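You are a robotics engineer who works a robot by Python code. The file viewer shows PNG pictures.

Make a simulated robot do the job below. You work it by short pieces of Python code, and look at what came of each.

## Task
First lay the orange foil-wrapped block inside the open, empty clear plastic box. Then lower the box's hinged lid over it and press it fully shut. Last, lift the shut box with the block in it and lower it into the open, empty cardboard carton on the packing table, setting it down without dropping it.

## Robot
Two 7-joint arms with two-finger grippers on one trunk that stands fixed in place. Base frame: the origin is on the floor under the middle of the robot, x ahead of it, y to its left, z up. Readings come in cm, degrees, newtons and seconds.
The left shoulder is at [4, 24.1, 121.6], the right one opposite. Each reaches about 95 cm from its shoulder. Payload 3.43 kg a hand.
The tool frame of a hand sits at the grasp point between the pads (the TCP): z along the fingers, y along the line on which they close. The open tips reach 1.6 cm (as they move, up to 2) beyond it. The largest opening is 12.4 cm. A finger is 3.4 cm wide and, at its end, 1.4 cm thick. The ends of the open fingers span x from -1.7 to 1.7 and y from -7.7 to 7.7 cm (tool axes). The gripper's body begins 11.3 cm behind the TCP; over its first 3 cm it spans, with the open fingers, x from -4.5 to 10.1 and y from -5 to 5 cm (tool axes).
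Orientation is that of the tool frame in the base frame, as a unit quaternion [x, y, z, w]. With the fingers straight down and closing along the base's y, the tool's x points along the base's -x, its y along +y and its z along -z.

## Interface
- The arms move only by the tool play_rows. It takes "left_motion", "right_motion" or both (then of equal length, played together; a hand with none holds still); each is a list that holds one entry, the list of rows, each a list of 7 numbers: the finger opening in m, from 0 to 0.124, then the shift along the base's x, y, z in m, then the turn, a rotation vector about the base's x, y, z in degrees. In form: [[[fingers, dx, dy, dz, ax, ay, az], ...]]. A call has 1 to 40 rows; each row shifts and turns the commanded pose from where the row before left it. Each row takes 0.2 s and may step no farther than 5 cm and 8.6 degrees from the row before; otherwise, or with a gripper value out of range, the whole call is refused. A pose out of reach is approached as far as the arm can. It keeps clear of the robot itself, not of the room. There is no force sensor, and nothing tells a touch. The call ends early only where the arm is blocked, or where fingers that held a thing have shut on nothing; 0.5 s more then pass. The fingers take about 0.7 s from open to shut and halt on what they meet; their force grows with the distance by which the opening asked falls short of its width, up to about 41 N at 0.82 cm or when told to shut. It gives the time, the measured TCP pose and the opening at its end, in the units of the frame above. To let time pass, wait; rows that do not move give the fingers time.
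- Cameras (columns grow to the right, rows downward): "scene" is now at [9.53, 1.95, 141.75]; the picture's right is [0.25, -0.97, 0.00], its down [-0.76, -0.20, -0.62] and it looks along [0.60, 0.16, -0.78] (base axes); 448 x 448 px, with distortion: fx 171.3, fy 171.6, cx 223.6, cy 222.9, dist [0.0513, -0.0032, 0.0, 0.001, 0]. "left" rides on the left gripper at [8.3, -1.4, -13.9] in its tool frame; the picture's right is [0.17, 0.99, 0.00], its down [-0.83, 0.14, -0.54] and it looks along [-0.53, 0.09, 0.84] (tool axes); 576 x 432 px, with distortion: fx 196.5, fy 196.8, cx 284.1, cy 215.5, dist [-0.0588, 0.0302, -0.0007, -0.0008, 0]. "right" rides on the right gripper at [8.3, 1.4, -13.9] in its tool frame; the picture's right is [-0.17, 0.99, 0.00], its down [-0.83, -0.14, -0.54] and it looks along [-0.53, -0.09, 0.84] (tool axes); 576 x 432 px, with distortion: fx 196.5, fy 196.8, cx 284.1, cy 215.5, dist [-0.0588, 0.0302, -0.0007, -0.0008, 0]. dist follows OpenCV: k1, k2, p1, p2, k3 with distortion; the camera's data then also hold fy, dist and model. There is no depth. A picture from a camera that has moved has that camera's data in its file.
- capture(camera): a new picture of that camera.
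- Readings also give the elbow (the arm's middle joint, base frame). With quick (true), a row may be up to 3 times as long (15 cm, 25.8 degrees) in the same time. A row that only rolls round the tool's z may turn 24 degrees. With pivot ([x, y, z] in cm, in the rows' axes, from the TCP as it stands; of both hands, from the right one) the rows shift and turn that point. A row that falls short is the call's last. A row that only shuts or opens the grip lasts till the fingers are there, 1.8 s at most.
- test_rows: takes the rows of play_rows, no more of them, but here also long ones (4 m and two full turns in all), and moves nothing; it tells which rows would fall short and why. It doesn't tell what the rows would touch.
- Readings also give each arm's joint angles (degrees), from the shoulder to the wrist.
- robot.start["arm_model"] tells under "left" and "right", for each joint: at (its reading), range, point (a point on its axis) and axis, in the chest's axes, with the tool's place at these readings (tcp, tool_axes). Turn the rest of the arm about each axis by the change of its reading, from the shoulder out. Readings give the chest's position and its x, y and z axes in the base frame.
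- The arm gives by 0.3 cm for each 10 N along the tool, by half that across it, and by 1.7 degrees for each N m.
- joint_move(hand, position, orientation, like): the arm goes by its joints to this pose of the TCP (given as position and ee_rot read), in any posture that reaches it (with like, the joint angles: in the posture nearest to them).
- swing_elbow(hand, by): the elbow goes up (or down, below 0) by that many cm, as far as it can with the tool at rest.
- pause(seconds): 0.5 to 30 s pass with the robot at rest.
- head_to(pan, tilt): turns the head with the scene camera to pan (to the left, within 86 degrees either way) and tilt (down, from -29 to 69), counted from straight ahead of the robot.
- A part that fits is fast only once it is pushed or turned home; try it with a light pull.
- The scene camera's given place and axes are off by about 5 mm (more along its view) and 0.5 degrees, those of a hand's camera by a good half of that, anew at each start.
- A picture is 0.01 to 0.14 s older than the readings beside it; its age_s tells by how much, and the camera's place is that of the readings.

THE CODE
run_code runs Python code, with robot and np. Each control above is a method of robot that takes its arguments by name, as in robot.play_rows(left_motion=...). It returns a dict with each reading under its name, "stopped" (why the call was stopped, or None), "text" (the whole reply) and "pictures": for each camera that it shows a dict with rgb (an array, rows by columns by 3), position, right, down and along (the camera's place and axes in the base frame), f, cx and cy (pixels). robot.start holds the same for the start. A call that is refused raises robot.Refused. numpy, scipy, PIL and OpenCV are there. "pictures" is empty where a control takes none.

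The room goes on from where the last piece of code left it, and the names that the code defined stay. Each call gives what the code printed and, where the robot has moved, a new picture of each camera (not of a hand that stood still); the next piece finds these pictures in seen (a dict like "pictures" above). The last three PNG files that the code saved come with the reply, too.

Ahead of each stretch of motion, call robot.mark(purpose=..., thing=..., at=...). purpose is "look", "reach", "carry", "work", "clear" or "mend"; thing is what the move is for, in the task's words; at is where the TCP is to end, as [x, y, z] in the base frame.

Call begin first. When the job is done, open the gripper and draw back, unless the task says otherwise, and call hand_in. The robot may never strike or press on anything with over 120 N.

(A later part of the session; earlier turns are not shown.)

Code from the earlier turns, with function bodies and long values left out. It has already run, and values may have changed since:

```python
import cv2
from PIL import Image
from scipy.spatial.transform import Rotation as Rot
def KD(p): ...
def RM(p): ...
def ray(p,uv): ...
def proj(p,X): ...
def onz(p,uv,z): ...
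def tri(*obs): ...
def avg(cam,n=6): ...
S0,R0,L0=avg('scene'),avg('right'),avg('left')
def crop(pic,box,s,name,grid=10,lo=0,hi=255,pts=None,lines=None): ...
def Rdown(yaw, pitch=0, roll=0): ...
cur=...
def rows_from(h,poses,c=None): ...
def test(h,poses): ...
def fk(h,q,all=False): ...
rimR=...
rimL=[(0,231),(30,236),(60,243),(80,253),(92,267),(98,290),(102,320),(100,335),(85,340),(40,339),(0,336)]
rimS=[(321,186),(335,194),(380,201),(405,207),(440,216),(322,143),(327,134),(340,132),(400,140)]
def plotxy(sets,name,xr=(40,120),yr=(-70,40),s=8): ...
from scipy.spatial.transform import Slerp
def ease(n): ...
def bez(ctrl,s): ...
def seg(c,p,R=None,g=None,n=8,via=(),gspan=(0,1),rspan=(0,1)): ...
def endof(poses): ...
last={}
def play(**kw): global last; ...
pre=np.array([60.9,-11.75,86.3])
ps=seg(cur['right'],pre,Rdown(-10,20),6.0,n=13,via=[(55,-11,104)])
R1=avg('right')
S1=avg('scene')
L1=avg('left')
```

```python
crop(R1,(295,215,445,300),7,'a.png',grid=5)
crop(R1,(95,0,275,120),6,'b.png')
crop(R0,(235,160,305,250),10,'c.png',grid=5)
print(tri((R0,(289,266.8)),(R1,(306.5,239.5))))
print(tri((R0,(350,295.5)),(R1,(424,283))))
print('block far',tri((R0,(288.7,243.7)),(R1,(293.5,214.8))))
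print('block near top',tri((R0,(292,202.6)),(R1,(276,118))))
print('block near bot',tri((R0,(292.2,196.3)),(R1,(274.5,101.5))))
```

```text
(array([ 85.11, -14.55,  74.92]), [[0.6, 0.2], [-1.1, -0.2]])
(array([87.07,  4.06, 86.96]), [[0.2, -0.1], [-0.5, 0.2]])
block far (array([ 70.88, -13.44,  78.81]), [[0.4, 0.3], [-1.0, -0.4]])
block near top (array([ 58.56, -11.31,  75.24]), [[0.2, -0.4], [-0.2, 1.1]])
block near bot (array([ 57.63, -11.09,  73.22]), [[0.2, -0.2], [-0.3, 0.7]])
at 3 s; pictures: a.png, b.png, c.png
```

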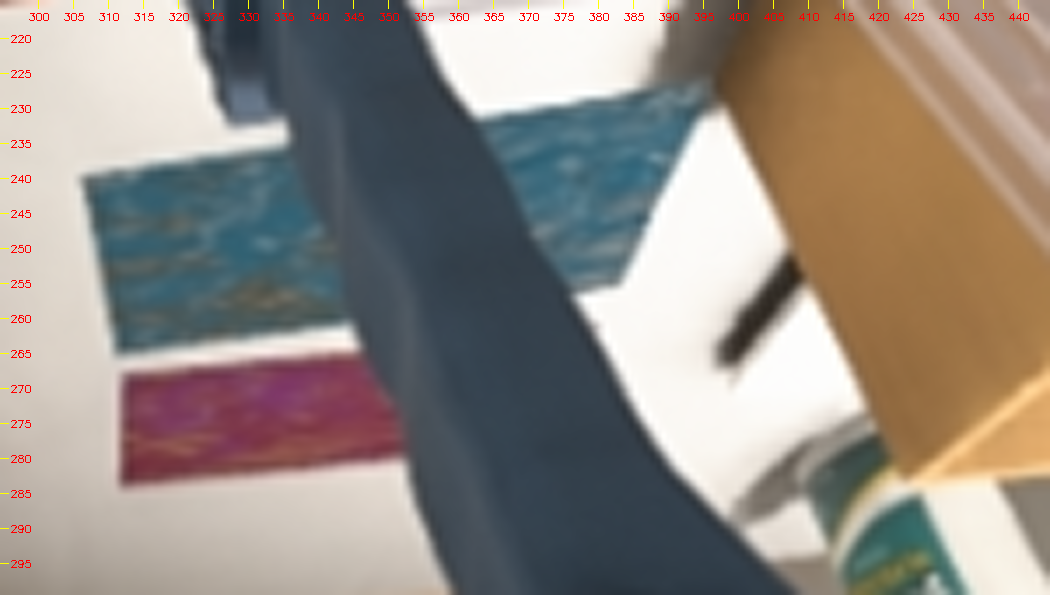

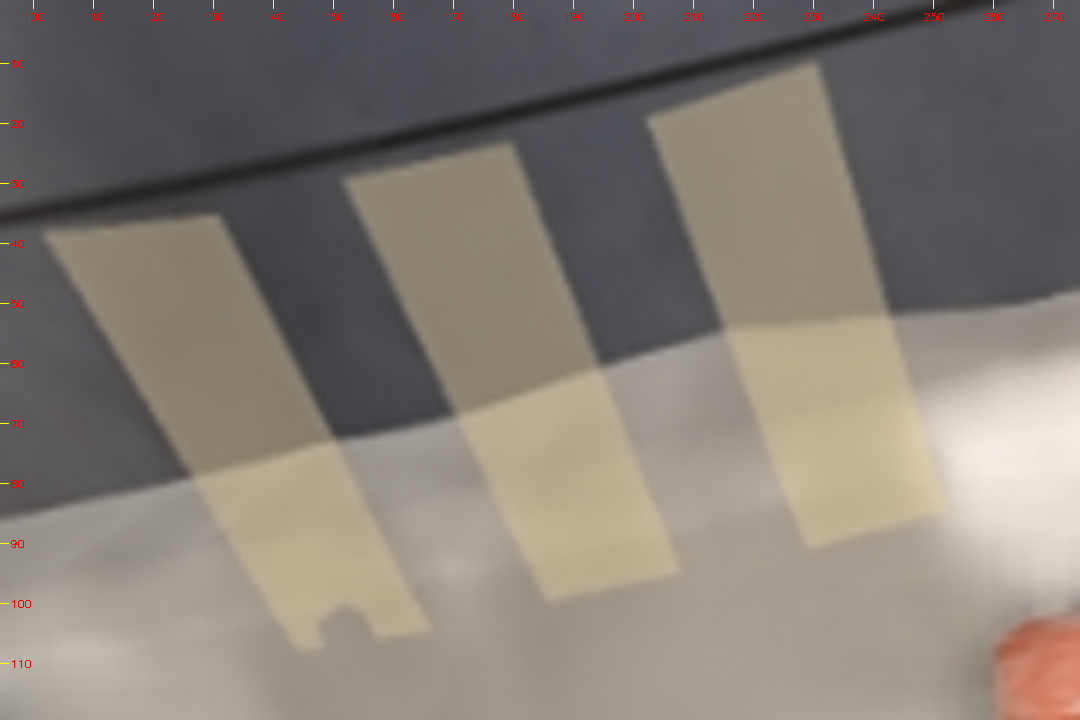

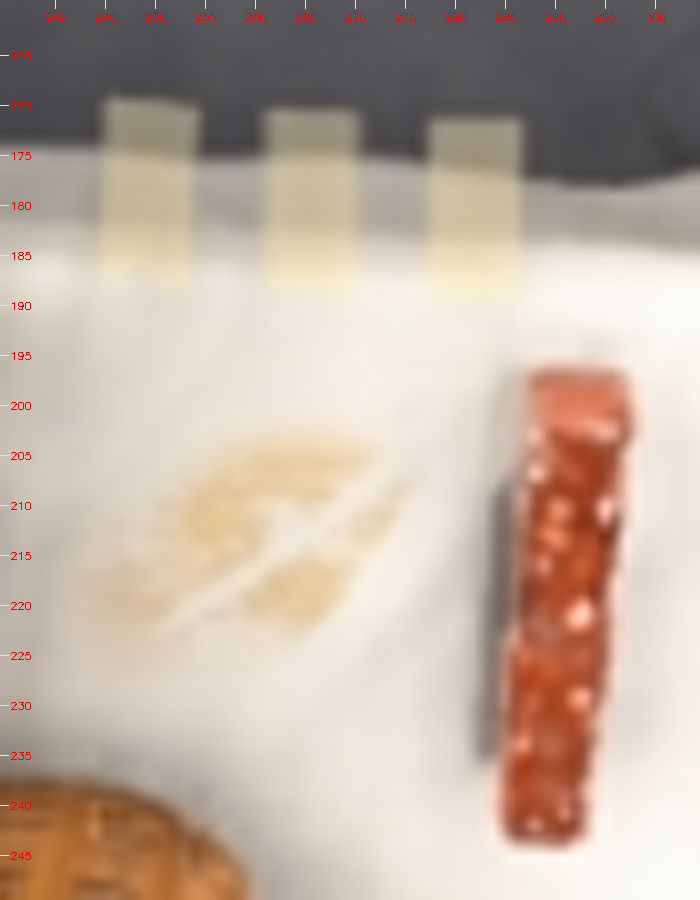

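```python
crop(S1,(255,190,325,270),12,'a.png',grid=5)
crop(L0,(110,125,190,225),10,'b.png',grid=5)
crop(L1,(90,120,260,300),6,'c.png')
```

```text
at 3 s; pictures: a.png, b.png, c.png
```

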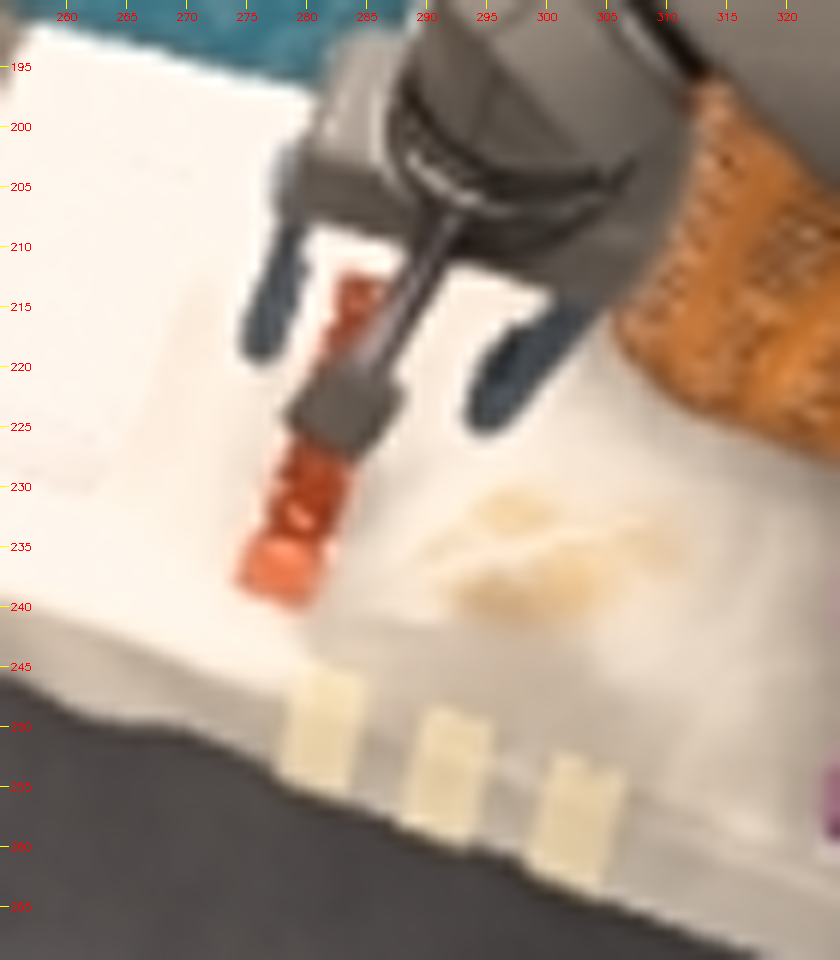

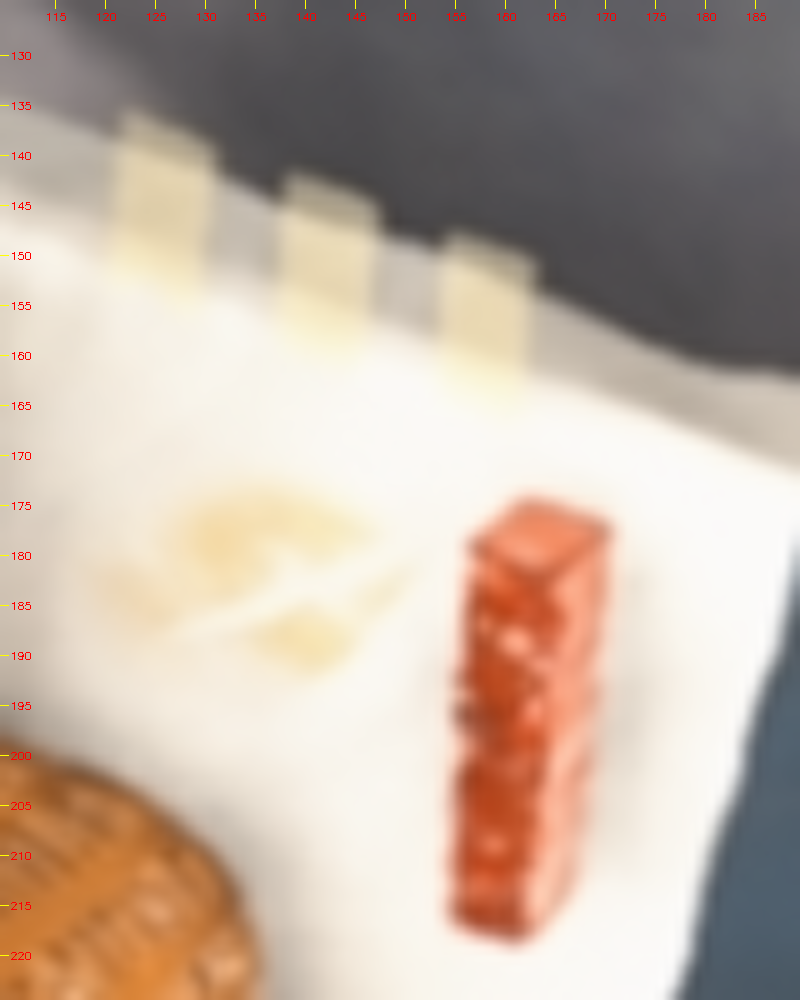

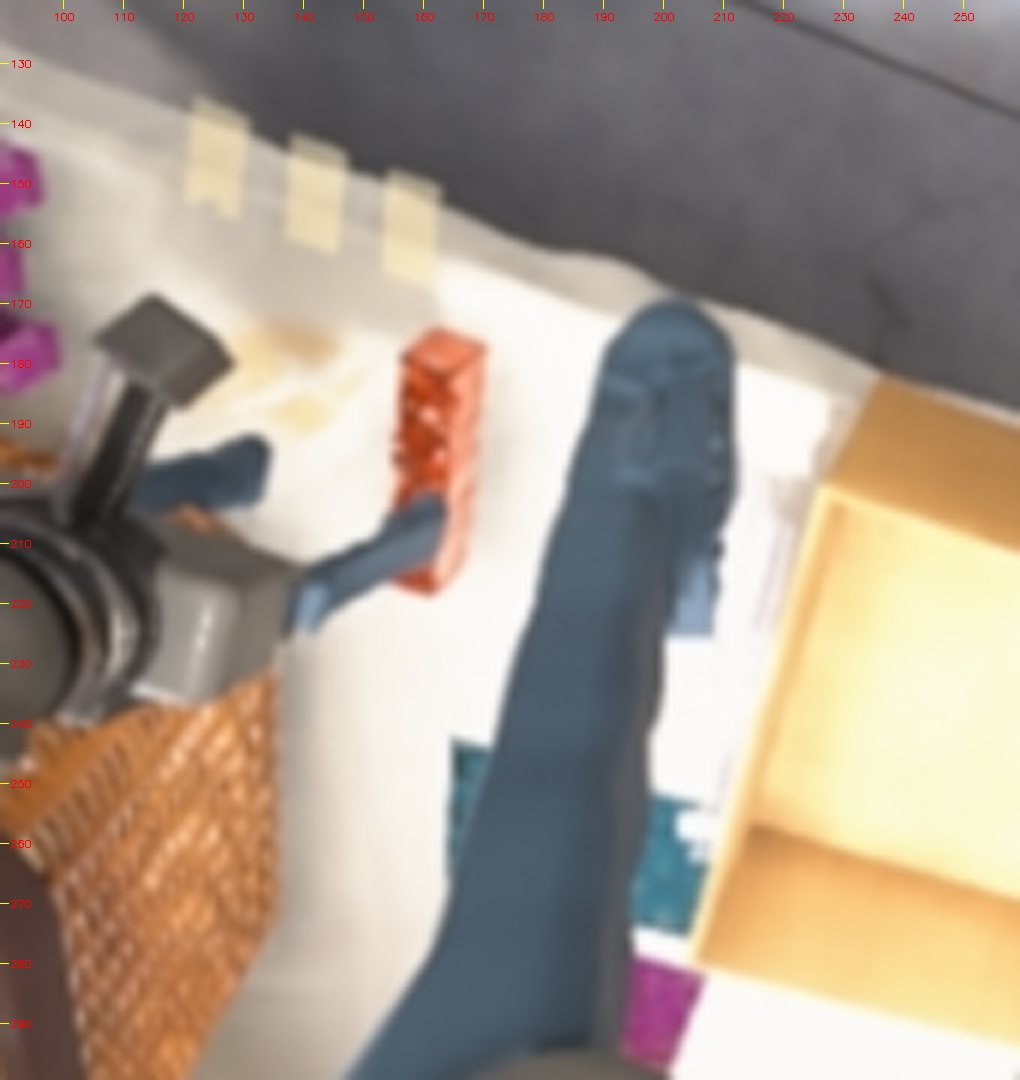

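```python
from scipy.optimize import least_squares
V={'S0':(S0,'s'),'R0':(R0,'r'),'L0':(L0,'l'),'R1':(R1,'r')}
OB={ # name: (plane group, {view:uv})
't1a':(None,{'R1':(230.8,9.7),'R0':(286.8,171.3),'L0':(163.2,150.6)}),
't1b':(None,{'R1':(202,19),'R0':(277.3,171.2),'L0':(154,147.3)}),
't2a':(None,{'R1':(179.8,23),'R0':(270.6,170.7),'L0':(147.6,145)}),
't2b':(None,{'R1':(151.3,29.3),'R0':(261,170.3),'L0':(138,141.2)}),
't3a':(None,{'R1':(131,35),'R0':(254.5,170),'L0':(131.3,139.3)}),
't3b':(None,{'R1':(101.3,38),'R0':(245,169),'L0':(121.8,135.2)}),
't1c':('T',{'R1':(252.5,85),'R0':(286.5,189.5),'L0':(161.3,167.3),'S0':(285.3,245.7)}),
't1d':('T',{'R1':(229.3,91),'R0':(277.3,189.3),'L0':(153,164.5),'S0':(279.3,244)}),
't2c':('T',{'R1':(208,94.8),'R0':(270,188.8),'L0':(145.7,162),'S0':(295.8,249.5)}),
't2d':('T',{'R1':(186,100),'R0':(261,188.5),'L0':(136.8,159),'S0':(289.8,248)}),
't3c':('T',{'R1':(166.5,104.7),'R0':(253.8,188.3),'L0':(129.3,156.3),'S0':(301,252)}),
't3d':('T',{'R1':(144,108),'L0':(120,153),'S0':(307,253.7)}),
'tealNR':('T',{'R1':(306,239.6),'R0':(289,266.8),'L0':(164.5,242.3),'S0':(287,198.3)}),
'tealFR':('T',{'R1':(311,265),'R0':(288,291),'S0':(290.7,183.7)}),
'tealFL':('T',{'R1':(383,255),'R0':(334.5,291.3),'S0':(259.7,176.3)}),
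'purNR':('T',{'R1':(311.8,267.8),'R0':(287.7,293.7),'S0':(291.5,181.3)}),
'purFR':('T',{'R1':(311.6,284),'R0':(284.3,312.5),'S0':(296.5,169.3)}),
'purNL':('T',{'S0':(261.7,173),'R0':(332.7,296.5),'L0':(207,282)}),
'cNR':('C',{'S0':(232.3,218),'L0':(226.3,200.7)}),
'cNL':('C',{'S0':(183.5,201.3),'L0':(309.7,229.7),'R0':(486.5,208)}),
'cFL':('C',{'S0':(216,162),'L0':(268.3,297),'R0':(422,298)}),
'cFR':('C',{'S0':(256,173),'L0':(204.5,280),'R0':(350,295.5),'R1':(424,283)}),
'cNRb':('T',{'S0':(232,233.5),'L0':(236,181.7)}),
'cNLb':('T',{'S0':(187.7,218),'L0':(306.5,208.3)}),
}
def corr(p,d):
    q=dict(p); M=RM(p); q['position']=p['position']+M@d[:3]
    M2=M@Rot.from_rotvec(d[3:6],degrees=True).as_matrix(); q['right'],q['down'],q['along']=M2.T
    if len(d)>6: q['f']=p['f']*(1+d[6]); q['fy']=p['fy']*(1+d[6])
    return q
def BA(verbose=True):
    names=list(OB); vn=list(V)
    X0=[tri(*[(V[v][0],uv) for v,uv in OB[n][1].items()])[0] for n in names]
    def un(x):
        cam={k:x[7*i:7*i+7] for i,k in enumerate('srl')}; pl={'T':x[21],'C':x[22]}
        ve=x[23:23+6*len(vn)].reshape(-1,6)
        W={v:corr(corr(V[v][0],cam[V[v][1]]),ve[i]) for i,v in enumerate(vn)}
        return cam,pl,ve,W,x[23+6*len(vn):].reshape(-1,3)
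    def res(x):
        cam,pl,ve,W,X=un(x); r=[]
        r+=list(cam['s']/[.4,.4,.7,.4,.4,.4,.005]);r+=list(cam['r']/[.25,.25,.35,.25,.25,.25,.005]);r+=list(cam['l']/[.25,.25,.35,.25,.25,.25,.005])
        r+=list((ve/[.07,.07,.07,.08,.08,.08]).ravel())
        for v in vn:
            idx=[i for i,n in enumerate(names) if v in OB[n][1]]
            if idx: r+=list(((proj(W[v],X[idx])-np.array([OB[names[i]][1][v] for i in idx]))/0.4).ravel())
        for n,Xi in zip(names,X):
            if OB[n][0]: r.append((Xi[2]-pl[OB[n][0]])/0.15)
        return np.array(r)
    x0=np.concatenate([np.zeros(21),[75.5,87.5],np.zeros(6*len(vn)),np.ravel(X0)])
    s=least_squares(res,x0,loss='soft_l1'); cam,pl,ve,W,X=un(s.x)
    cov=np.linalg.inv(s.jac.T@s.jac)
    print({k:v.round(3) for k,v in cam.items()},pl,'sd',np.sqrt(np.diag(cov))[21:23],'cost',s.cost)
    if verbose:
        for n,Xi in zip(names,X): print(n,Xi.round(2),{v:(proj(W[v],Xi)[0]-uv).round(1).tolist() for v,uv in OB[n][1].items()})
    return cam,pl,W,dict(zip(names,X))
cam,pl,W,XP=BA()
print('block far',tri((W['R0'],(288.7,243.7)),(W['R1'],(293.5,214.8)),(W['L0'],(158,218.3)),(W['S0'],(285.3,212.3))))
print('block near top',tri((W['R0'],(292,202.6)),(W['R1'],(276,118)),(W['L0'],(160.3,181)),(W['S0'],(278.5,234.5))))
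print('block near bot',tri((W['R0'],(292.2,196.3)),(W['R1'],(274.5,101.5)),(W['L0'],(166.3,175.2)),(W['S0'],(277,239.5))))
```

```text
{'s': array([-0.086,  0.005, -0.302, -0.429, -0.075,  0.169, -0.001]), 'r': array([-0.035, -0.087, -0.031, -0.057,  0.23 , -0.051, -0.   ]), 'l': array([-0.114,  0.217, -0.064, -0.222, -0.016, -0.223,  0.   ])} {'T': np.float64(74.8901842094974), 'C': np.float64(86.79805198807638)} sd [0.34719231 0.35374663] cost 82.68478587706379
t1a [ 49.61 -11.7   74.28] {'R1': [0.1, 0.0], 'R0': [-0.1, -0.1], 'L0': [-0.3, -0.2]}
t1b [ 49.32 -14.16  74.22] {'R1': [-0.1, 0.0], 'R0': [0.1, -0.1], 'L0': [0.1, 0.2]}
t2a [ 48.95 -15.93  74.34] {'R1': [0.1, -0.0], 'R0': [-0.0, -0.1], 'L0': [-0.3, -0.1]}
t2b [ 48.53 -18.42  74.23] {'R1': [-0.1, 0.1], 'R0': [0.1, -0.4], 'L0': [0.2, 0.2]}
t3a [ 48.3  -20.15  74.39] {'R1': [0.0, -0.0], 'R0': [-0.0, 0.0], 'L0': [-0.1, -0.0]}
t3b [ 47.76 -22.59  74.3 ] {'R1': [0.0, -0.0], 'R0': [0.1, -0.0], 'L0': [-0.1, -0.0]}
t1c [ 54.68 -12.3   74.88] {'R1': [-0.2, -0.1], 'R0': [-0.1, 0.2], 'L0': [0.2, 0.1], 'S0': [-5.4, -1.6]}
t1d [ 54.38 -14.65  74.89] {'R1': [-0.1, -0.0], 'R0': [0.6, 0.3], 'L0': [0.2, 0.3], 'S0': [6.0, 1.8]}
t2c [ 53.98 -16.82  74.83] {'R1': [-0.0, -0.0], 'R0': [-0.1, 0.1], 'L0': [-0.1, -0.2], 'S0': [-5.5, -1.8]}
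t2d [ 53.61 -19.13  74.91] {'R1': [-0.1, 0.0], 'R0': [0.4, 0.2], 'L0': [0.2, 0.0], 'S0': [6.1, 1.5]}
t3c [ 53.29 -21.27  74.88] {'R1': [0.1, -0.1], 'R0': [-0.2, 0.1], 'L0': [-0.1, 0.0], 'S0': [0.1, -0.7]}
t3d [ 52.77 -23.65  74.9 ] {'R1': [-0.0, 0.1], 'L0': [0.1, -0.3], 'S0': [-0.0, -0.1]}
tealNR [ 85.21 -14.38  74.89] {'R1': [-0.1, 0.1], 'R0': [0.2, 0.1], 'L0': [0.0, 0.0], 'S0': [-0.1, 0.4]}
tealFR [ 98.93 -16.19  74.9 ] {'R1': [0.2, -0.0], 'R0': [-0.1, -0.1], 'S0': [0.2, -0.2]}
tealFL [101.49   2.66  74.86] {'R1': [-0.1, 0.2], 'R0': [0.2, -0.1], 'S0': [-0.0, 0.1]}
purNR [100.9  -16.44  74.9 ] {'R1': [-0.0, -0.0], 'R0': [-0.0, 0.2], 'S0': [-0.1, 0.2]}
purFR [114.18 -19.31  74.94] {'R1': [0.1, -0.3], 'R0': [-0.1, 0.1], 'S0': [0.1, -0.0]}
purNL [104.94   1.9   74.92] {'S0': [-0.1, 0.2], 'R0': [-0.2, 0.1], 'L0': [0.1, 0.0]}
cNR [54.52 10.07 86.8 ] {'S0': [0.0, -0.0], 'L0': [0.0, -0.0]}
cNL [58.61 33.64 86.79] {'S0': [0.1, -0.0], 'L0': [0.0, -0.0], 'R0': [0.0, -0.0]}
cFL [91.88 27.99 86.91] {'S0': [-0.1, -0.0], 'L0': [0.2, 0.1], 'R0': [-0.4, -0.1]}
cFR [87.77  4.55 86.71] {'S0': [0.5, -0.1], 'L0': [-0.2, -0.1], 'R0': [0.3, 0.2], 'R1': [0.1, -0.1]}
cNRb [54.49 10.01 74.89] {'S0': [-0.5, 0.6], 'L0': [-0.2, 0.3]}
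cNLb [58.64 33.86 74.88] {'S0': [-0.1, -0.1], 'L0': [-0.1, -0.0]}
block far (array([ 71.15, -13.23,  78.55]), [[0.3, 0.2], [0.6, -0.4], [0.0, -0.0], [0.4, 0.1]])
block near top (array([ 56.96, -10.84,  78.63]), [[0.9, 0.3], [-0.4, 2.1], [0.4, -0.8], [0.5, 0.1]])
block near bot (array([ 56.72, -10.85,  75.17]), [[0.1, -0.1], [-0.6, 0.2], [0.2, -0.2], [0.1, -0.2]])
at 3 s; pictures: none, as the robot has not moved
```

```python
for a,b in(('t1c','t1d'),('t2c','t2d')): OB[a][1]['S0'],OB[b][1]['S0']=OB[b][1]['S0'],OB[a][1]['S0']
cam,pl,W,XP=BA(False)
zt=pl['T']
print('block far',tri((W['R0'],(288.7,243.7)),(W['R1'],(293.5,214.8)),(W['L0'],(158,218.3)),(W['S0'],(285.3,212.3))))
for uv in [(260.5,120),(290.5,114),(283,211),(302.5,209),(270.5,160),(296.5,160)]: print(onz(W['R1'],uv,78.3).round(2))
print('box bottom inner rect')
for uv in [(352.5,187.5),(388,181.5),(362,124),(410.5,115)]: print(onz(W['R1'],uv,zt+.25).round(2))
print(tri((W['R1'],(352.5,187.5)),(W['R0'],(318,238))),tri((W['R1'],(388,181.5)),(W['R0'],(335,238.5))))
print('box bottom outer')
for uv in [(355,105),(425,92.3),(344.3,116),(339.5,180),(350,199.3),(390,193.5)]: print(onz(W['R1'],uv,zt).round(2))
for z in (79,79.5,80,80.5):
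    print('rim',z)
    print(' near',[onz(W['R1'],uv,z).round(2)[:2] for uv in [(365,117.5),(450,101)]],[onz(W['R0'],uv,z).round(2)[:2] for uv in [(322,208),(345,209)]])
    print(' far',[onz(W['R1'],uv,z).round(2)[:2] for uv in [(360,217.8),(400,212.3)]],[onz(W['R0'],uv,z).round(2)[:2] for uv in [(320,252.3),(340,253)]])
    print(' hinge',[onz(W['R1'],uv,z).round(2)[:2] for uv in [(453,135),(420,194)]],[onz(W['R0'],uv,z).round(2)[:2] for uv in [(353.3,220),(346,243)]])
    print(' front',[onz(W['R1'],uv,z).round(2)[:2] for uv in [(349,135),(343,190)]],[onz(W['R0'],uv,z).round(2)[:2] for uv in [(316.3,215),(311.7,240)]])
print('lid inner rect far hinge corner',tri((W['R1'],(435,209.3)),(W['R0'],(351.7,252.5))))
print('lid far tab',tri((W['R1'],(485,266)),(W['R0'],(362.5,271.5)),(W['L0'],(205.5,257)),(W['S0'],(250.5,185.3))))
```

```text
{'s': array([-0.019, -0.006, -0.347, -0.466, -0.1  ,  0.127, -0.001]), 'r': array([-0.009, -0.091, -0.027, -0.034,  0.189, -0.059, -0.   ]), 'l': array([-0.111,  0.197, -0.061, -0.219, -0.016, -0.221,  0.   ])} {'T': np.float64(74.82195059576945), 'C': np.float64(86.75714310793424)} sd [0.34532866 0.35174717] cost 16.834437069967
block far (array([ 71.15, -13.24,  78.52]), [[0.2, 0.2], [0.5, -0.4], [-0.0, 0.0], [0.3, 0.1]])
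[ 56.61 -12.18  78.3 ]
[57.04 -9.4  78.3 ]
[ 70.03 -14.57  78.3 ]
[ 70.67 -11.79  78.3 ]
[ 61.09 -12.97  78.3 ]
[ 62.11 -10.27  78.3 ]
box bottom inner rect
[72.46 -3.87 75.07]
[73.16  1.47 75.07]
[62.35 -2.2  75.07]
[63.12  3.13 75.07]
(array([73.32, -3.73, 74.31]), [[-0.1, 0.0], [0.0, -0.0]]) (array([74.5 ,  1.98, 73.91]), [[-0.1, 0.1], [0.0, -0.0]])
box bottom outer
[60.04 -2.8  74.82]
[61.2   4.33 74.82]
[60.87 -4.02 74.82]
[70.4  -5.61 74.82]
[75.44 -4.38 74.82]
[76.5   2.14 74.82]
rim 79
 near [array([59.28, -3.01]), array([60.33,  4.22])] [array([59.14, -3.16]), array([60.14,  3.1 ])]
 far [array([75.23, -3.9 ]), array([76.21,  2.06])] [array([75.28, -3.82]), array([76.33,  2.51])]
 hinge [array([64.2 ,  5.65]), array([72.81,  4.23])] [array([64.04,  5.67]), array([72.37,  4.14])]
 front [array([60.56, -4.56]), array([68.1 , -5.86])] [array([61.21, -4.74]), array([69.97, -6.28])]
rim 79.5
 near [array([58.98, -3.16]), array([60.  ,  3.86])] [array([58.84, -3.24]), array([59.82,  2.95])]
 far [array([74.47, -4.02]), array([75.42,  1.77])] [array([74.8, -3.9]), array([75.84,  2.37])]
 hinge [array([63.76,  5.26]), array([72.12,  3.88])] [array([63.68,  5.49]), array([71.92,  3.98])]
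 front [array([60.22, -4.66]), array([67.54, -5.92])] [array([60.89, -4.8 ]), array([69.55, -6.33])]
rim 80
 near [array([58.67, -3.31]), array([59.66,  3.51])] [array([58.53, -3.32]), array([59.51,  2.8 ])]
 far [array([73.7 , -4.14]), array([74.63,  1.47])] [array([74.32, -3.97]), array([75.35,  2.22])]
 hinge [array([63.31,  4.86]), array([71.42,  3.52])] [array([63.33,  5.31]), array([71.47,  3.82])]
 front [array([59.88, -4.77]), array([66.98, -5.99])] [array([60.56, -4.87]), array([69.13, -6.37])]
rim 80.5
 near [array([58.37, -3.46]), array([59.33,  3.15])] [array([58.23, -3.4 ]), array([59.2 ,  2.65])]
 far [array([72.94, -4.27]), array([73.84,  1.18])] [array([73.84, -4.04]), array([74.86,  2.08])]
 hinge [array([62.87,  4.46]), array([70.73,  3.17])] [array([62.97,  5.14]), array([71.02,  3.66])]
 front [array([59.54, -4.87]), array([66.42, -6.05])] [array([60.23, -4.93]), array([68.71, -6.42])]
lid inner rect far hinge corner (array([74.67,  5.63, 80.82]), [[-0.7, 0.6], [0.3, -0.3]])
lid far tab (array([73.34,  5.82, 89.57]), [[-0.8, 1.0], [0.1, -0.1], [-0.1, 0.3], [-0.2, 0.4]])
at 3 s; pictures: none, as the robot has not moved
```

```python
YAW=-9.5
U=np.array([np.cos(np.radians(YAW)),np.sin(np.radians(YAW)),0]);Vv=np.array([-U[1],U[0],0]);Z=np.array([0,0,1.])
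TM=np.stack([U,Vv,Z],1)
def B(u,v,z): return TM@np.array([u,v,z],float)
def T(p): return (np.array(p,float)@TM).round(2)
g=B(65.1,-1.4,77.6)
ps=seg(cur['right'],g,Rdown(-10,20),4.8,n=7)
ps+=[(g,Rdown(-10,20),2.1)]
robot.mark(purpose='reach',thing='orange foil-wrapped block',at=g.tolist())
r=play(right=ps); st2=r
R2=avg('right'); S2=avg('scene'); L2=avg('left')
crop(R2,(200,0,400,290),4,'a.png')
crop(R2,(330,60,576,330),4,'b.png')
```

```text
stopped: None t 5.4
right cmd [ 63.98 -12.13  77.6 ] meas [63.81, -11.89, 77.38] rot err [-0.21  0.24  0.05] open 2.71 q [70.5, 24.1, -94.1, 80.4, -149.4, 82.3, -128.7] elbow [36.58, -36.18, 109.7]
at 5 s; pictures: scene, right, a.png, b.png
```

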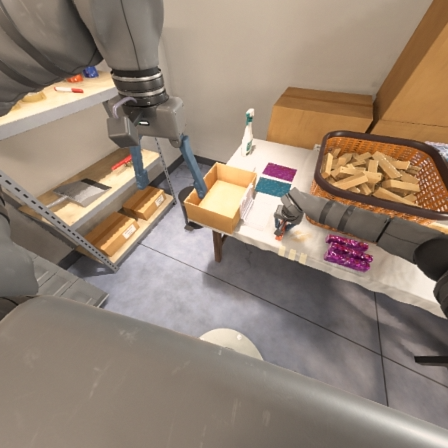

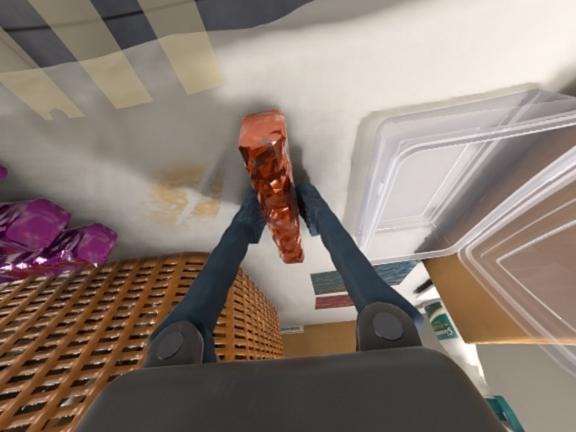

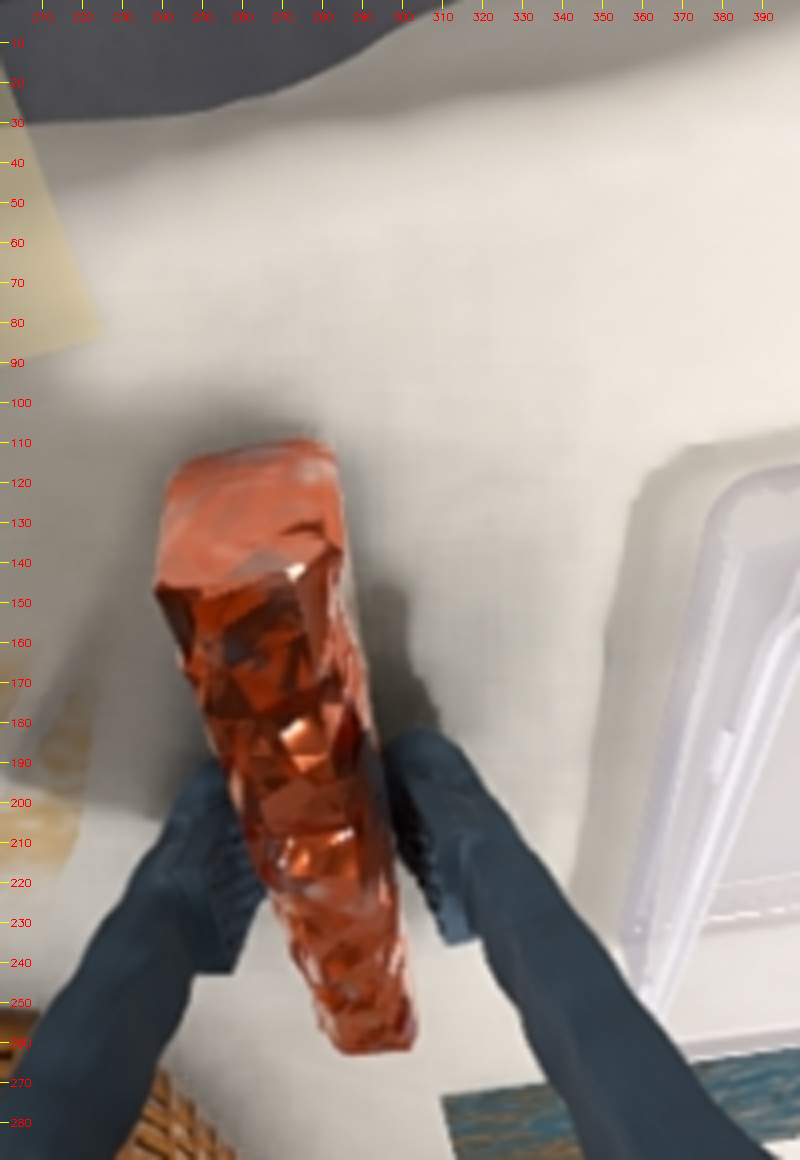

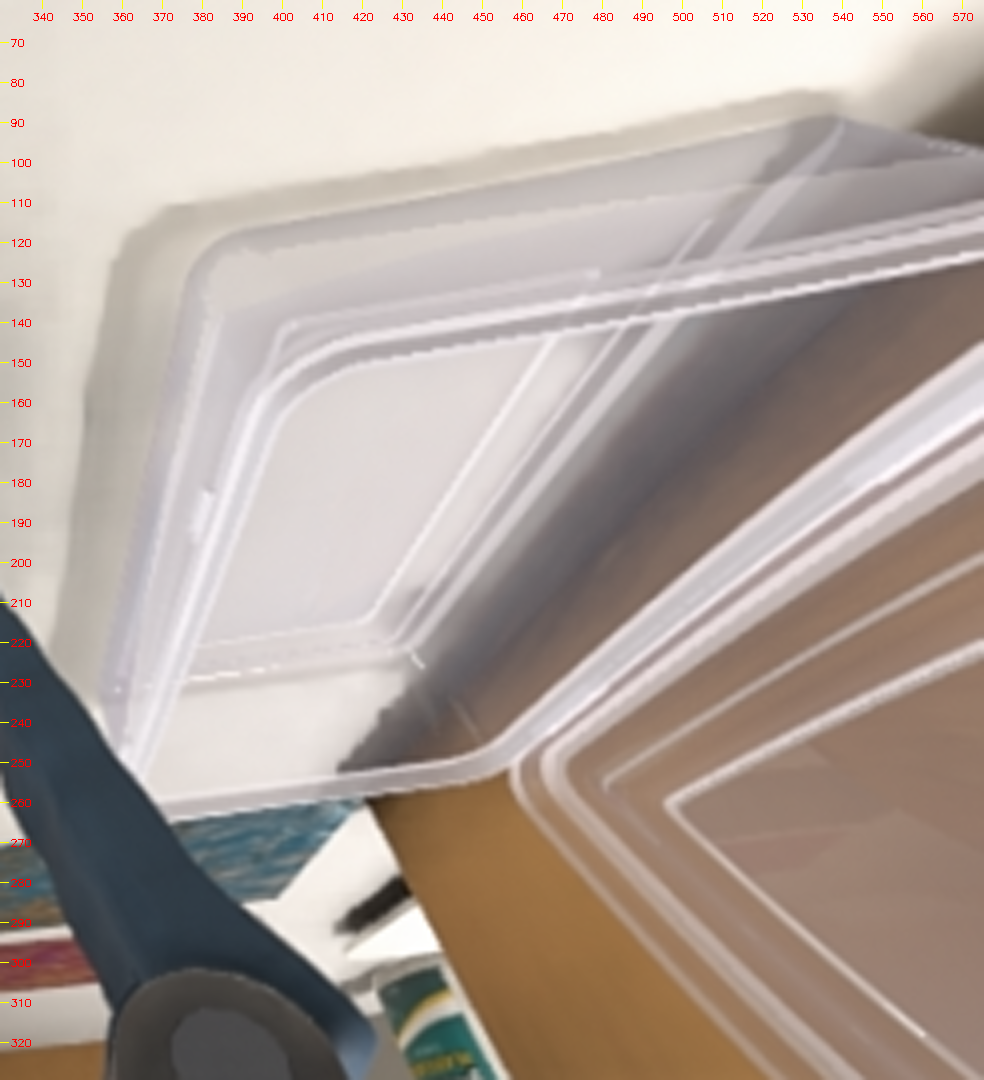

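```python
crop(R2,(30,60,240,135),5,'a.png')
crop(R2,(300,250,430,320),8,'b.png',grid=5)
crop(R2,(440,230,576,400),6,'c.png')
print(robot.capture(camera='right')['text'])
```

```text
taken
at 5 s; pictures: a.png, b.png, c.png
```

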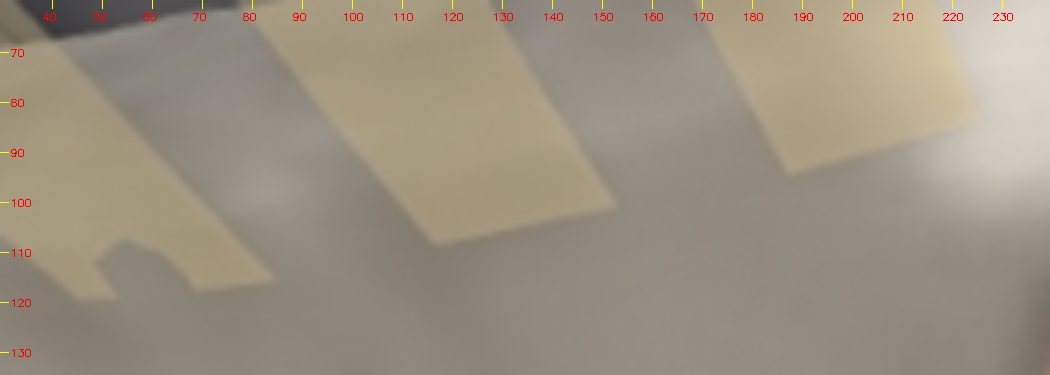

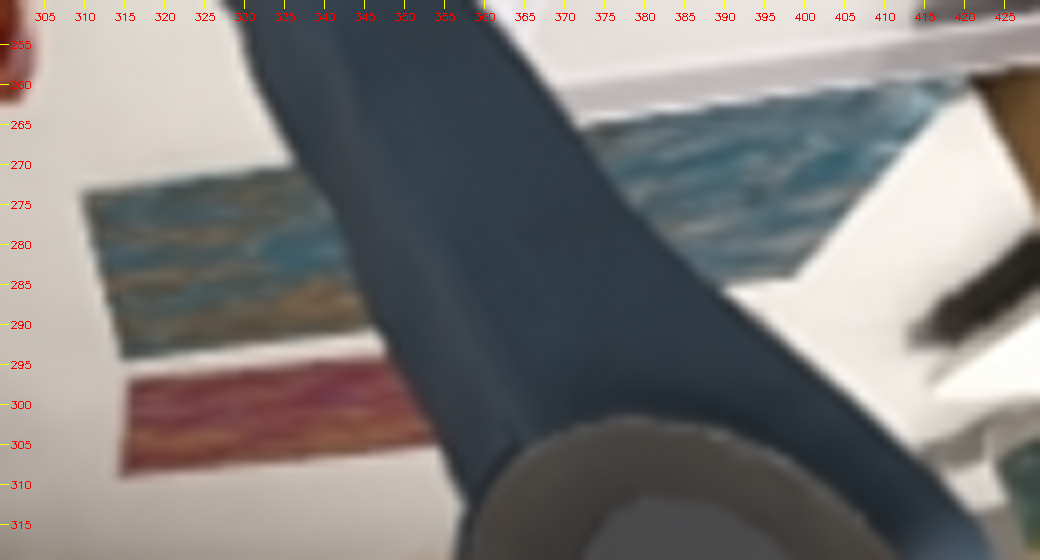

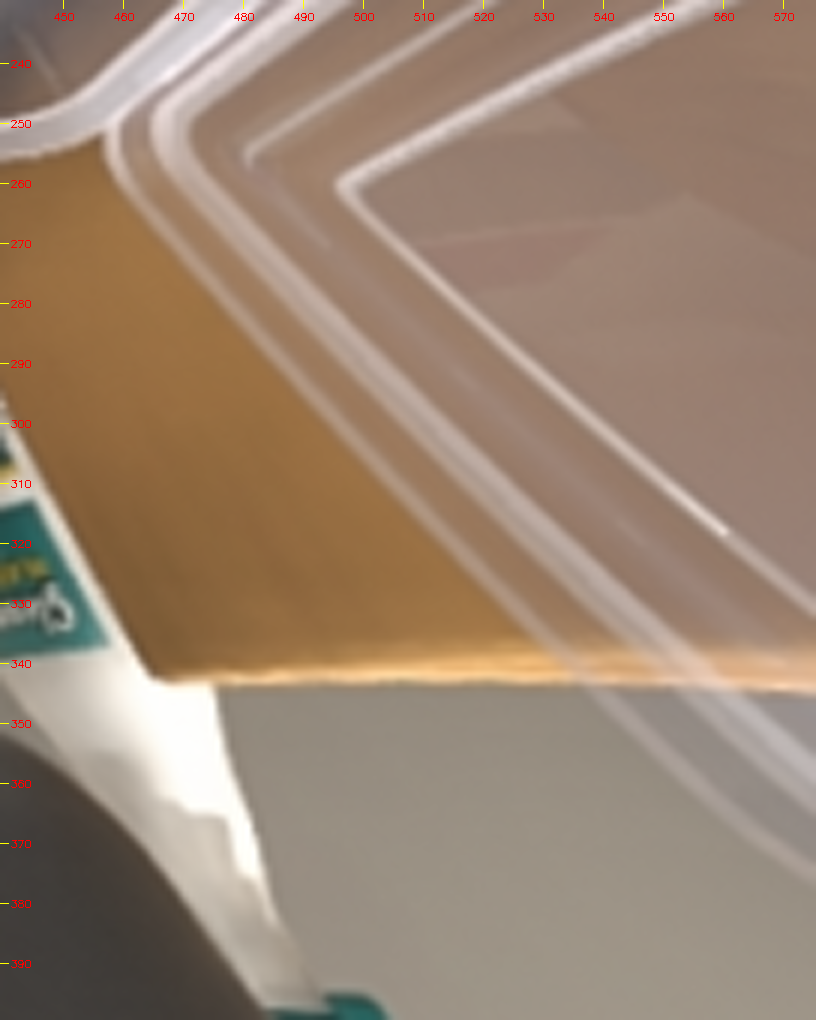

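```python
V['R2']=(R2,'r')
for n,uv in dict(t1c=(225.8,83.6),t1d=(187.2,94.8),t2c=(153.3,101),t2d=(116.3,109),t3c=(85.3,115.6),t3d=(45,119.8),tealNR=(309.4,273.4),tealFR=(314.6,294.5),tealFL=(398.7,284.2),purNR=(315.4,297),purFR=(314.3,309.2),cFR=(464.5,343)).items(): OB[n][1]['R2']=uv
OB['lidA']=(None,{'R0':(351.7,252.5),'R1':(435,209.3),'R2':(496.3,260.3)})
OB['botFL']=(None,{'R1':(388,181.5),'R2':(421.5,214.5)})
cam,pl,W,XP=BA(); zt=pl['T']
for n in ('cNR','cNL','cFL','cFR','lidA','botFL'): print(n,T(XP[n]))
def triline(ax,obs):
    # line along table axis ax (0:u,1:v); returns other coordinate and z
    k=1-ax; A=[];b=[]
    for v,uv in obs:
        o,d=ray(W[v],uv); o=o@TM; d=d@TM; n=np.array([d[2],-d[k]]); n/=np.linalg.norm(n); w=20/np.linalg.norm(o-[67,10,79]); A.append(n*w); b.append(w*n@[o[k],o[2]])
    x=np.linalg.lstsq(np.array(A),np.array(b),rcond=None)[0]; return x.round(2),(np.array(A)@x-b).round(2)
print('far rim outer',triline(1,[('R0',(320,252.3)),('R0',(340,253)),('R1',(360,217.8)),('R1',(400,212.3)),('R2',(375,264.8)),('R2',(435,256.7))]))
print('near rim inner top',triline(1,[('R0',(325,211)),('R1',(380,120.3)),('R1',(445,109)),('R2',(430,149.3)),('R2',(570,124.3))]))
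print('near rim outer',triline(1,[('R0',(322,208)),('R1',(365,117.5)),('R1',(450,101)),('R2',(425,141)),('R2',(570,112))]))
print('hinge rim inner',triline(0,[('R1',(449.5,124.5)),('R1',(416,191.5)),('R2',(570,149)),('R2',(470,231.5))]))
print('front rim inner',triline(0,[('R1',(353,140)),('R1',(347,190)),('R2',(397.5,170)),('R2',(370,243))]))
for z in (79,79.3,79.6):
    print(z,'near in',[T(onz(W[v],uv,z))[0] for v,uv in[('R1',(380,120.3)),('R1',(445,109)),('R2',(430,149.3)),('R2',(570,124.3))]],'far in',[T(onz(W[v],uv,z))[0] for v,uv in[('R1',(360,214.3)),('R1',(398,208)),('R2',(375,260)),('R2',(430,250.8))]])
for z in (78,78.3,78.6):
    print(z,'block R2',[T(onz(W['R2'],uv,z))[:2] for uv in[(238,145),(285,135),(284,262.7),(303,261)]],'R1',[T(onz(W['R1'],uv,z))[:2] for uv in[(260.5,120),(290.5,114),(287,215.3),(301,213.3)]])
print('block bottom',T(onz(W['R2'],(263,110.7),zt)),T(onz(W['R1'],(274.5,101.5),zt)))
print('box bottom',[T(onz(W['R2'],uv,zt)) for uv in [(400,115),(520,91.5),(372,150),(357,220)]])
print('tcp',T(st2['right_position']))
```

```text
{'s': array([-0.018, -0.014, -0.305, -0.404, -0.098,  0.118, -0.001]), 'r': array([-0.001, -0.088, -0.06 , -0.101,  0.215, -0.056,  0.   ]), 'l': array([-0.141,  0.203, -0.063, -0.288, -0.007, -0.224,  0.001])} {'T': np.float64(74.91356942711155), 'C': np.float64(86.88720063049445)} sd [0.29416883 0.31279412] cost 21.497793716240935
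t1a [ 49.66 -11.66  74.32] {'R1': [0.1, 0.0], 'R0': [-0.1, -0.1], 'L0': [-0.2, -0.2]}
t1b [ 49.37 -14.13  74.26] {'R1': [-0.1, 0.0], 'R0': [0.1, -0.1], 'L0': [0.1, 0.2]}
t2a [ 49.   -15.9   74.37] {'R1': [0.1, -0.0], 'R0': [-0.0, -0.1], 'L0': [-0.3, -0.1]}
t2b [ 48.58 -18.38  74.26] {'R1': [-0.1, 0.1], 'R0': [0.1, -0.3], 'L0': [0.2, 0.2]}
t3a [ 48.35 -20.11  74.43] {'R1': [0.0, -0.0], 'R0': [-0.0, 0.0], 'L0': [-0.1, -0.0]}
t3b [ 47.81 -22.55  74.34] {'R1': [0.0, -0.0], 'R0': [0.1, -0.0], 'L0': [-0.2, -0.1]}
t1c [ 54.73 -12.23  74.93] {'R1': [0.0, -0.2], 'R0': [0.0, 0.2], 'L0': [0.3, 0.1], 'S0': [0.4, 0.1], 'R2': [-0.0, 0.1]}
t1d [ 54.46 -14.66  74.88] {'R1': [-0.3, 0.2], 'R0': [0.4, 0.3], 'L0': [0.2, 0.3], 'S0': [-0.1, 0.1], 'R2': [0.0, -0.1]}
t2c [ 54.05 -16.78  74.85] {'R1': [0.2, 0.1], 'R0': [-0.0, 0.2], 'L0': [-0.0, -0.1], 'S0': [0.4, -0.3], 'R2': [-0.1, -0.1]}
t2d [ 53.65 -19.13  74.94] {'R1': [-0.3, 0.0], 'R0': [0.3, 0.2], 'L0': [0.2, -0.1], 'S0': [0.0, 0.1], 'R2': [0.1, 0.0]}
t3c [ 53.34 -21.25  74.89] {'R1': [0.0, -0.2], 'R0': [-0.2, 0.0], 'L0': [-0.1, -0.0], 'S0': [-0.1, -0.6], 'R2': [-0.0, 0.0]}
t3d [ 52.82 -23.63  74.93] {'R1': [-0.0, 0.1], 'L0': [0.1, -0.3], 'S0': [-0.2, -0.1], 'R2': [0.0, 0.0]}
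tealNR [ 85.31 -14.35  74.9 ] {'R1': [-0.1, -0.1], 'R0': [0.2, 0.1], 'L0': [0.1, 0.1], 'S0': [-0.2, 0.4], 'R2': [-0.1, 0.1]}
tealFR [ 99.06 -16.17  74.9 ] {'R1': [0.2, -0.1], 'R0': [-0.2, -0.1], 'S0': [0.2, -0.2], 'R2': [-0.0, 0.1]}
tealFL [101.6    2.7   74.89] {'R1': [-0.0, 0.1], 'R0': [0.2, -0.1], 'S0': [-0.0, 0.1], 'R2': [-0.0, 0.0]}
purNR [101.01 -16.4   74.95] {'R1': [0.1, -0.0], 'R0': [0.0, 0.3], 'S0': [-0.1, 0.2], 'R2': [-0.1, -0.1]}
purFR [114.31 -19.32  74.97] {'R1': [0.1, -0.4], 'R0': [-0.2, 0.1], 'S0': [0.1, -0.0], 'R2': [0.1, -0.0]}
purNL [105.04   1.92  74.95] {'S0': [-0.1, 0.2], 'R0': [-0.2, 0.1], 'L0': [0.2, 0.0]}
cNR [54.53 10.06 86.88] {'S0': [-0.1, -0.1], 'L0': [-0.0, -0.0]}
cNL [58.61 33.61 86.87] {'S0': [0.0, -0.1], 'L0': [-0.0, -0.0], 'R0': [0.0, 0.0]}
cFL [91.85 27.98 86.99] {'S0': [-0.1, -0.0], 'L0': [0.3, 0.1], 'R0': [-0.4, -0.1]}
cFR [87.77  4.49 86.82] {'S0': [0.6, -0.1], 'L0': [-0.4, -0.1], 'R0': [0.0, 0.3], 'R1': [-0.2, 0.2], 'R2': [0.4, -0.3]}
cNRb [54.55 10.01 74.91] {'S0': [-0.6, 0.6], 'L0': [-0.2, 0.3]}
cNLb [58.7  33.85 74.91] {'S0': [-0.1, -0.1], 'L0': [-0.1, -0.0]}
lidA [74.4   5.6  81.04] {'R0': [0.3, -0.7], 'R1': [0.1, 0.0], 'R2': [-0.1, 0.1]}
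botFL [73.33  1.54 75.06] {'R1': [0.1, -0.1], 'R2': [-0.0, 0.0]}
cNR [52.12 18.93 86.88]
cNL [52.26 42.82 86.87]
cFL [85.98 42.75 86.99]
cFR [85.82 18.92 86.82]
lidA [72.45 17.8  81.04]
botFL [72.07 13.63 75.06]
far rim outer (array([74.83, 79.13]), array([ 0.01,  0.01, -0.01, -0.01,  0.04, -0.03]))
near rim inner top (array([59.49, 79.15]), array([ 0.07, -0.01, -0.02, -0.  , -0.  ]))
near rim outer (array([58.93, 79.05]), array([-0.01,  0.06, -0.05,  0.04, -0.05]))
hinge rim inner (array([15.62, 78.77]), array([-0.06,  0.06, -0.05,  0.05]))
front rim inner (array([ 5.95, 79.21]), array([-0.01,  0.01, -0.  ,  0.  ]))
79 near in [np.float64(59.57), np.float64(59.55), np.float64(59.62), np.float64(59.62)] far in [np.float64(74.09), np.float64(73.82), np.float64(73.84), np.float64(73.23)]
79.3 near in [np.float64(59.39), np.float64(59.37), np.float64(59.37), np.float64(59.37)] far in [np.float64(73.66), np.float64(73.4), np.float64(73.1), np.float64(72.51)]
79.6 near in [np.float64(59.22), np.float64(59.2), np.float64(59.12), np.float64(59.12)] far in [np.float64(73.24), np.float64(72.98), np.float64(72.36), np.float64(71.79)]
78 block R2 [array([58.07, -2.73]), array([57.98, -0.12]), array([73.81, -2.74]), array([73.97, -0.5 ])] R1 [array([58.06, -2.69]), array([58.02,  0.19]), array([73.15, -2.4 ]), array([73.14, -0.24])]
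78.3 block R2 [array([57.89, -2.64]), array([57.81, -0.11]), array([73.15, -2.64]), array([73.3 , -0.48])] R1 [array([57.92, -2.64]), array([57.88,  0.18]), array([72.77, -2.37]), array([72.75, -0.24])]
78.6 block R2 [array([57.72, -2.55]), array([57.64, -0.1 ]), array([72.48, -2.55]), array([72.63, -0.46])] R1 [array([57.78, -2.6 ]), array([57.74,  0.18]), array([72.38, -2.33]), array([72.37, -0.23])]
block bottom [57.86 -1.33 74.91] [57.89 -1.24 74.91]
box bottom [array([59.73,  7.62, 74.91]), array([59.74, 14.67, 74.91]), array([62.22,  6.21, 74.91]), array([71.57,  6.27, 74.91])]
tcp [64.9  -1.2  77.38]
at 5 s; pictures: none, as the robot has not moved
```

```python
def rrect(uc,vc,a,b,z,r=1.0):
    pts=[]
    for (su,sv,a0) in((1,1,0),(-1,1,90),(-1,-1,180),(1,-1,270)):
        for t in np.radians(np.linspace(a0,a0+90,5)): pts.append(B(uc+su*(a-r)+r*np.cos(t),vc+sv*(b-r)+r*np.sin(t),z))
    return pts+[pts[0]]
uc,vc=66.88,10.85
ls=[rrect(uc,vc,7.95,5.35,79.12,1.3),rrect(uc,vc,7.15,4.6,zt,0.8)]
crop(W['R2'],(340,70,576,280),5,'a.png',lo=80,hi=255,lines=ls)
crop(W['R1'],(325,80,480,235),7,'b.png',lo=80,hi=255,lines=ls)
crop(W['R2'],(360,100,450,190),11,'c.png',lo=140,hi=255,grid=5)
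for uv in [(400.5,140.5),(478.5,127),(421.5,214.5)]: print(T(onz(W['R2'],uv,75.06)))
for uv in [(352.5,187.5),(388,181.5)]: print(T(onz(W['R1'],uv,75.06)))
```

```text
[61.66  8.15 75.06]
[61.62 13.54 75.06]
[72.05 13.63 75.06]
[72.26  8.22 75.06]
[72.07 13.62 75.06]
at 5 s; pictures: a.png, b.png, c.png
```

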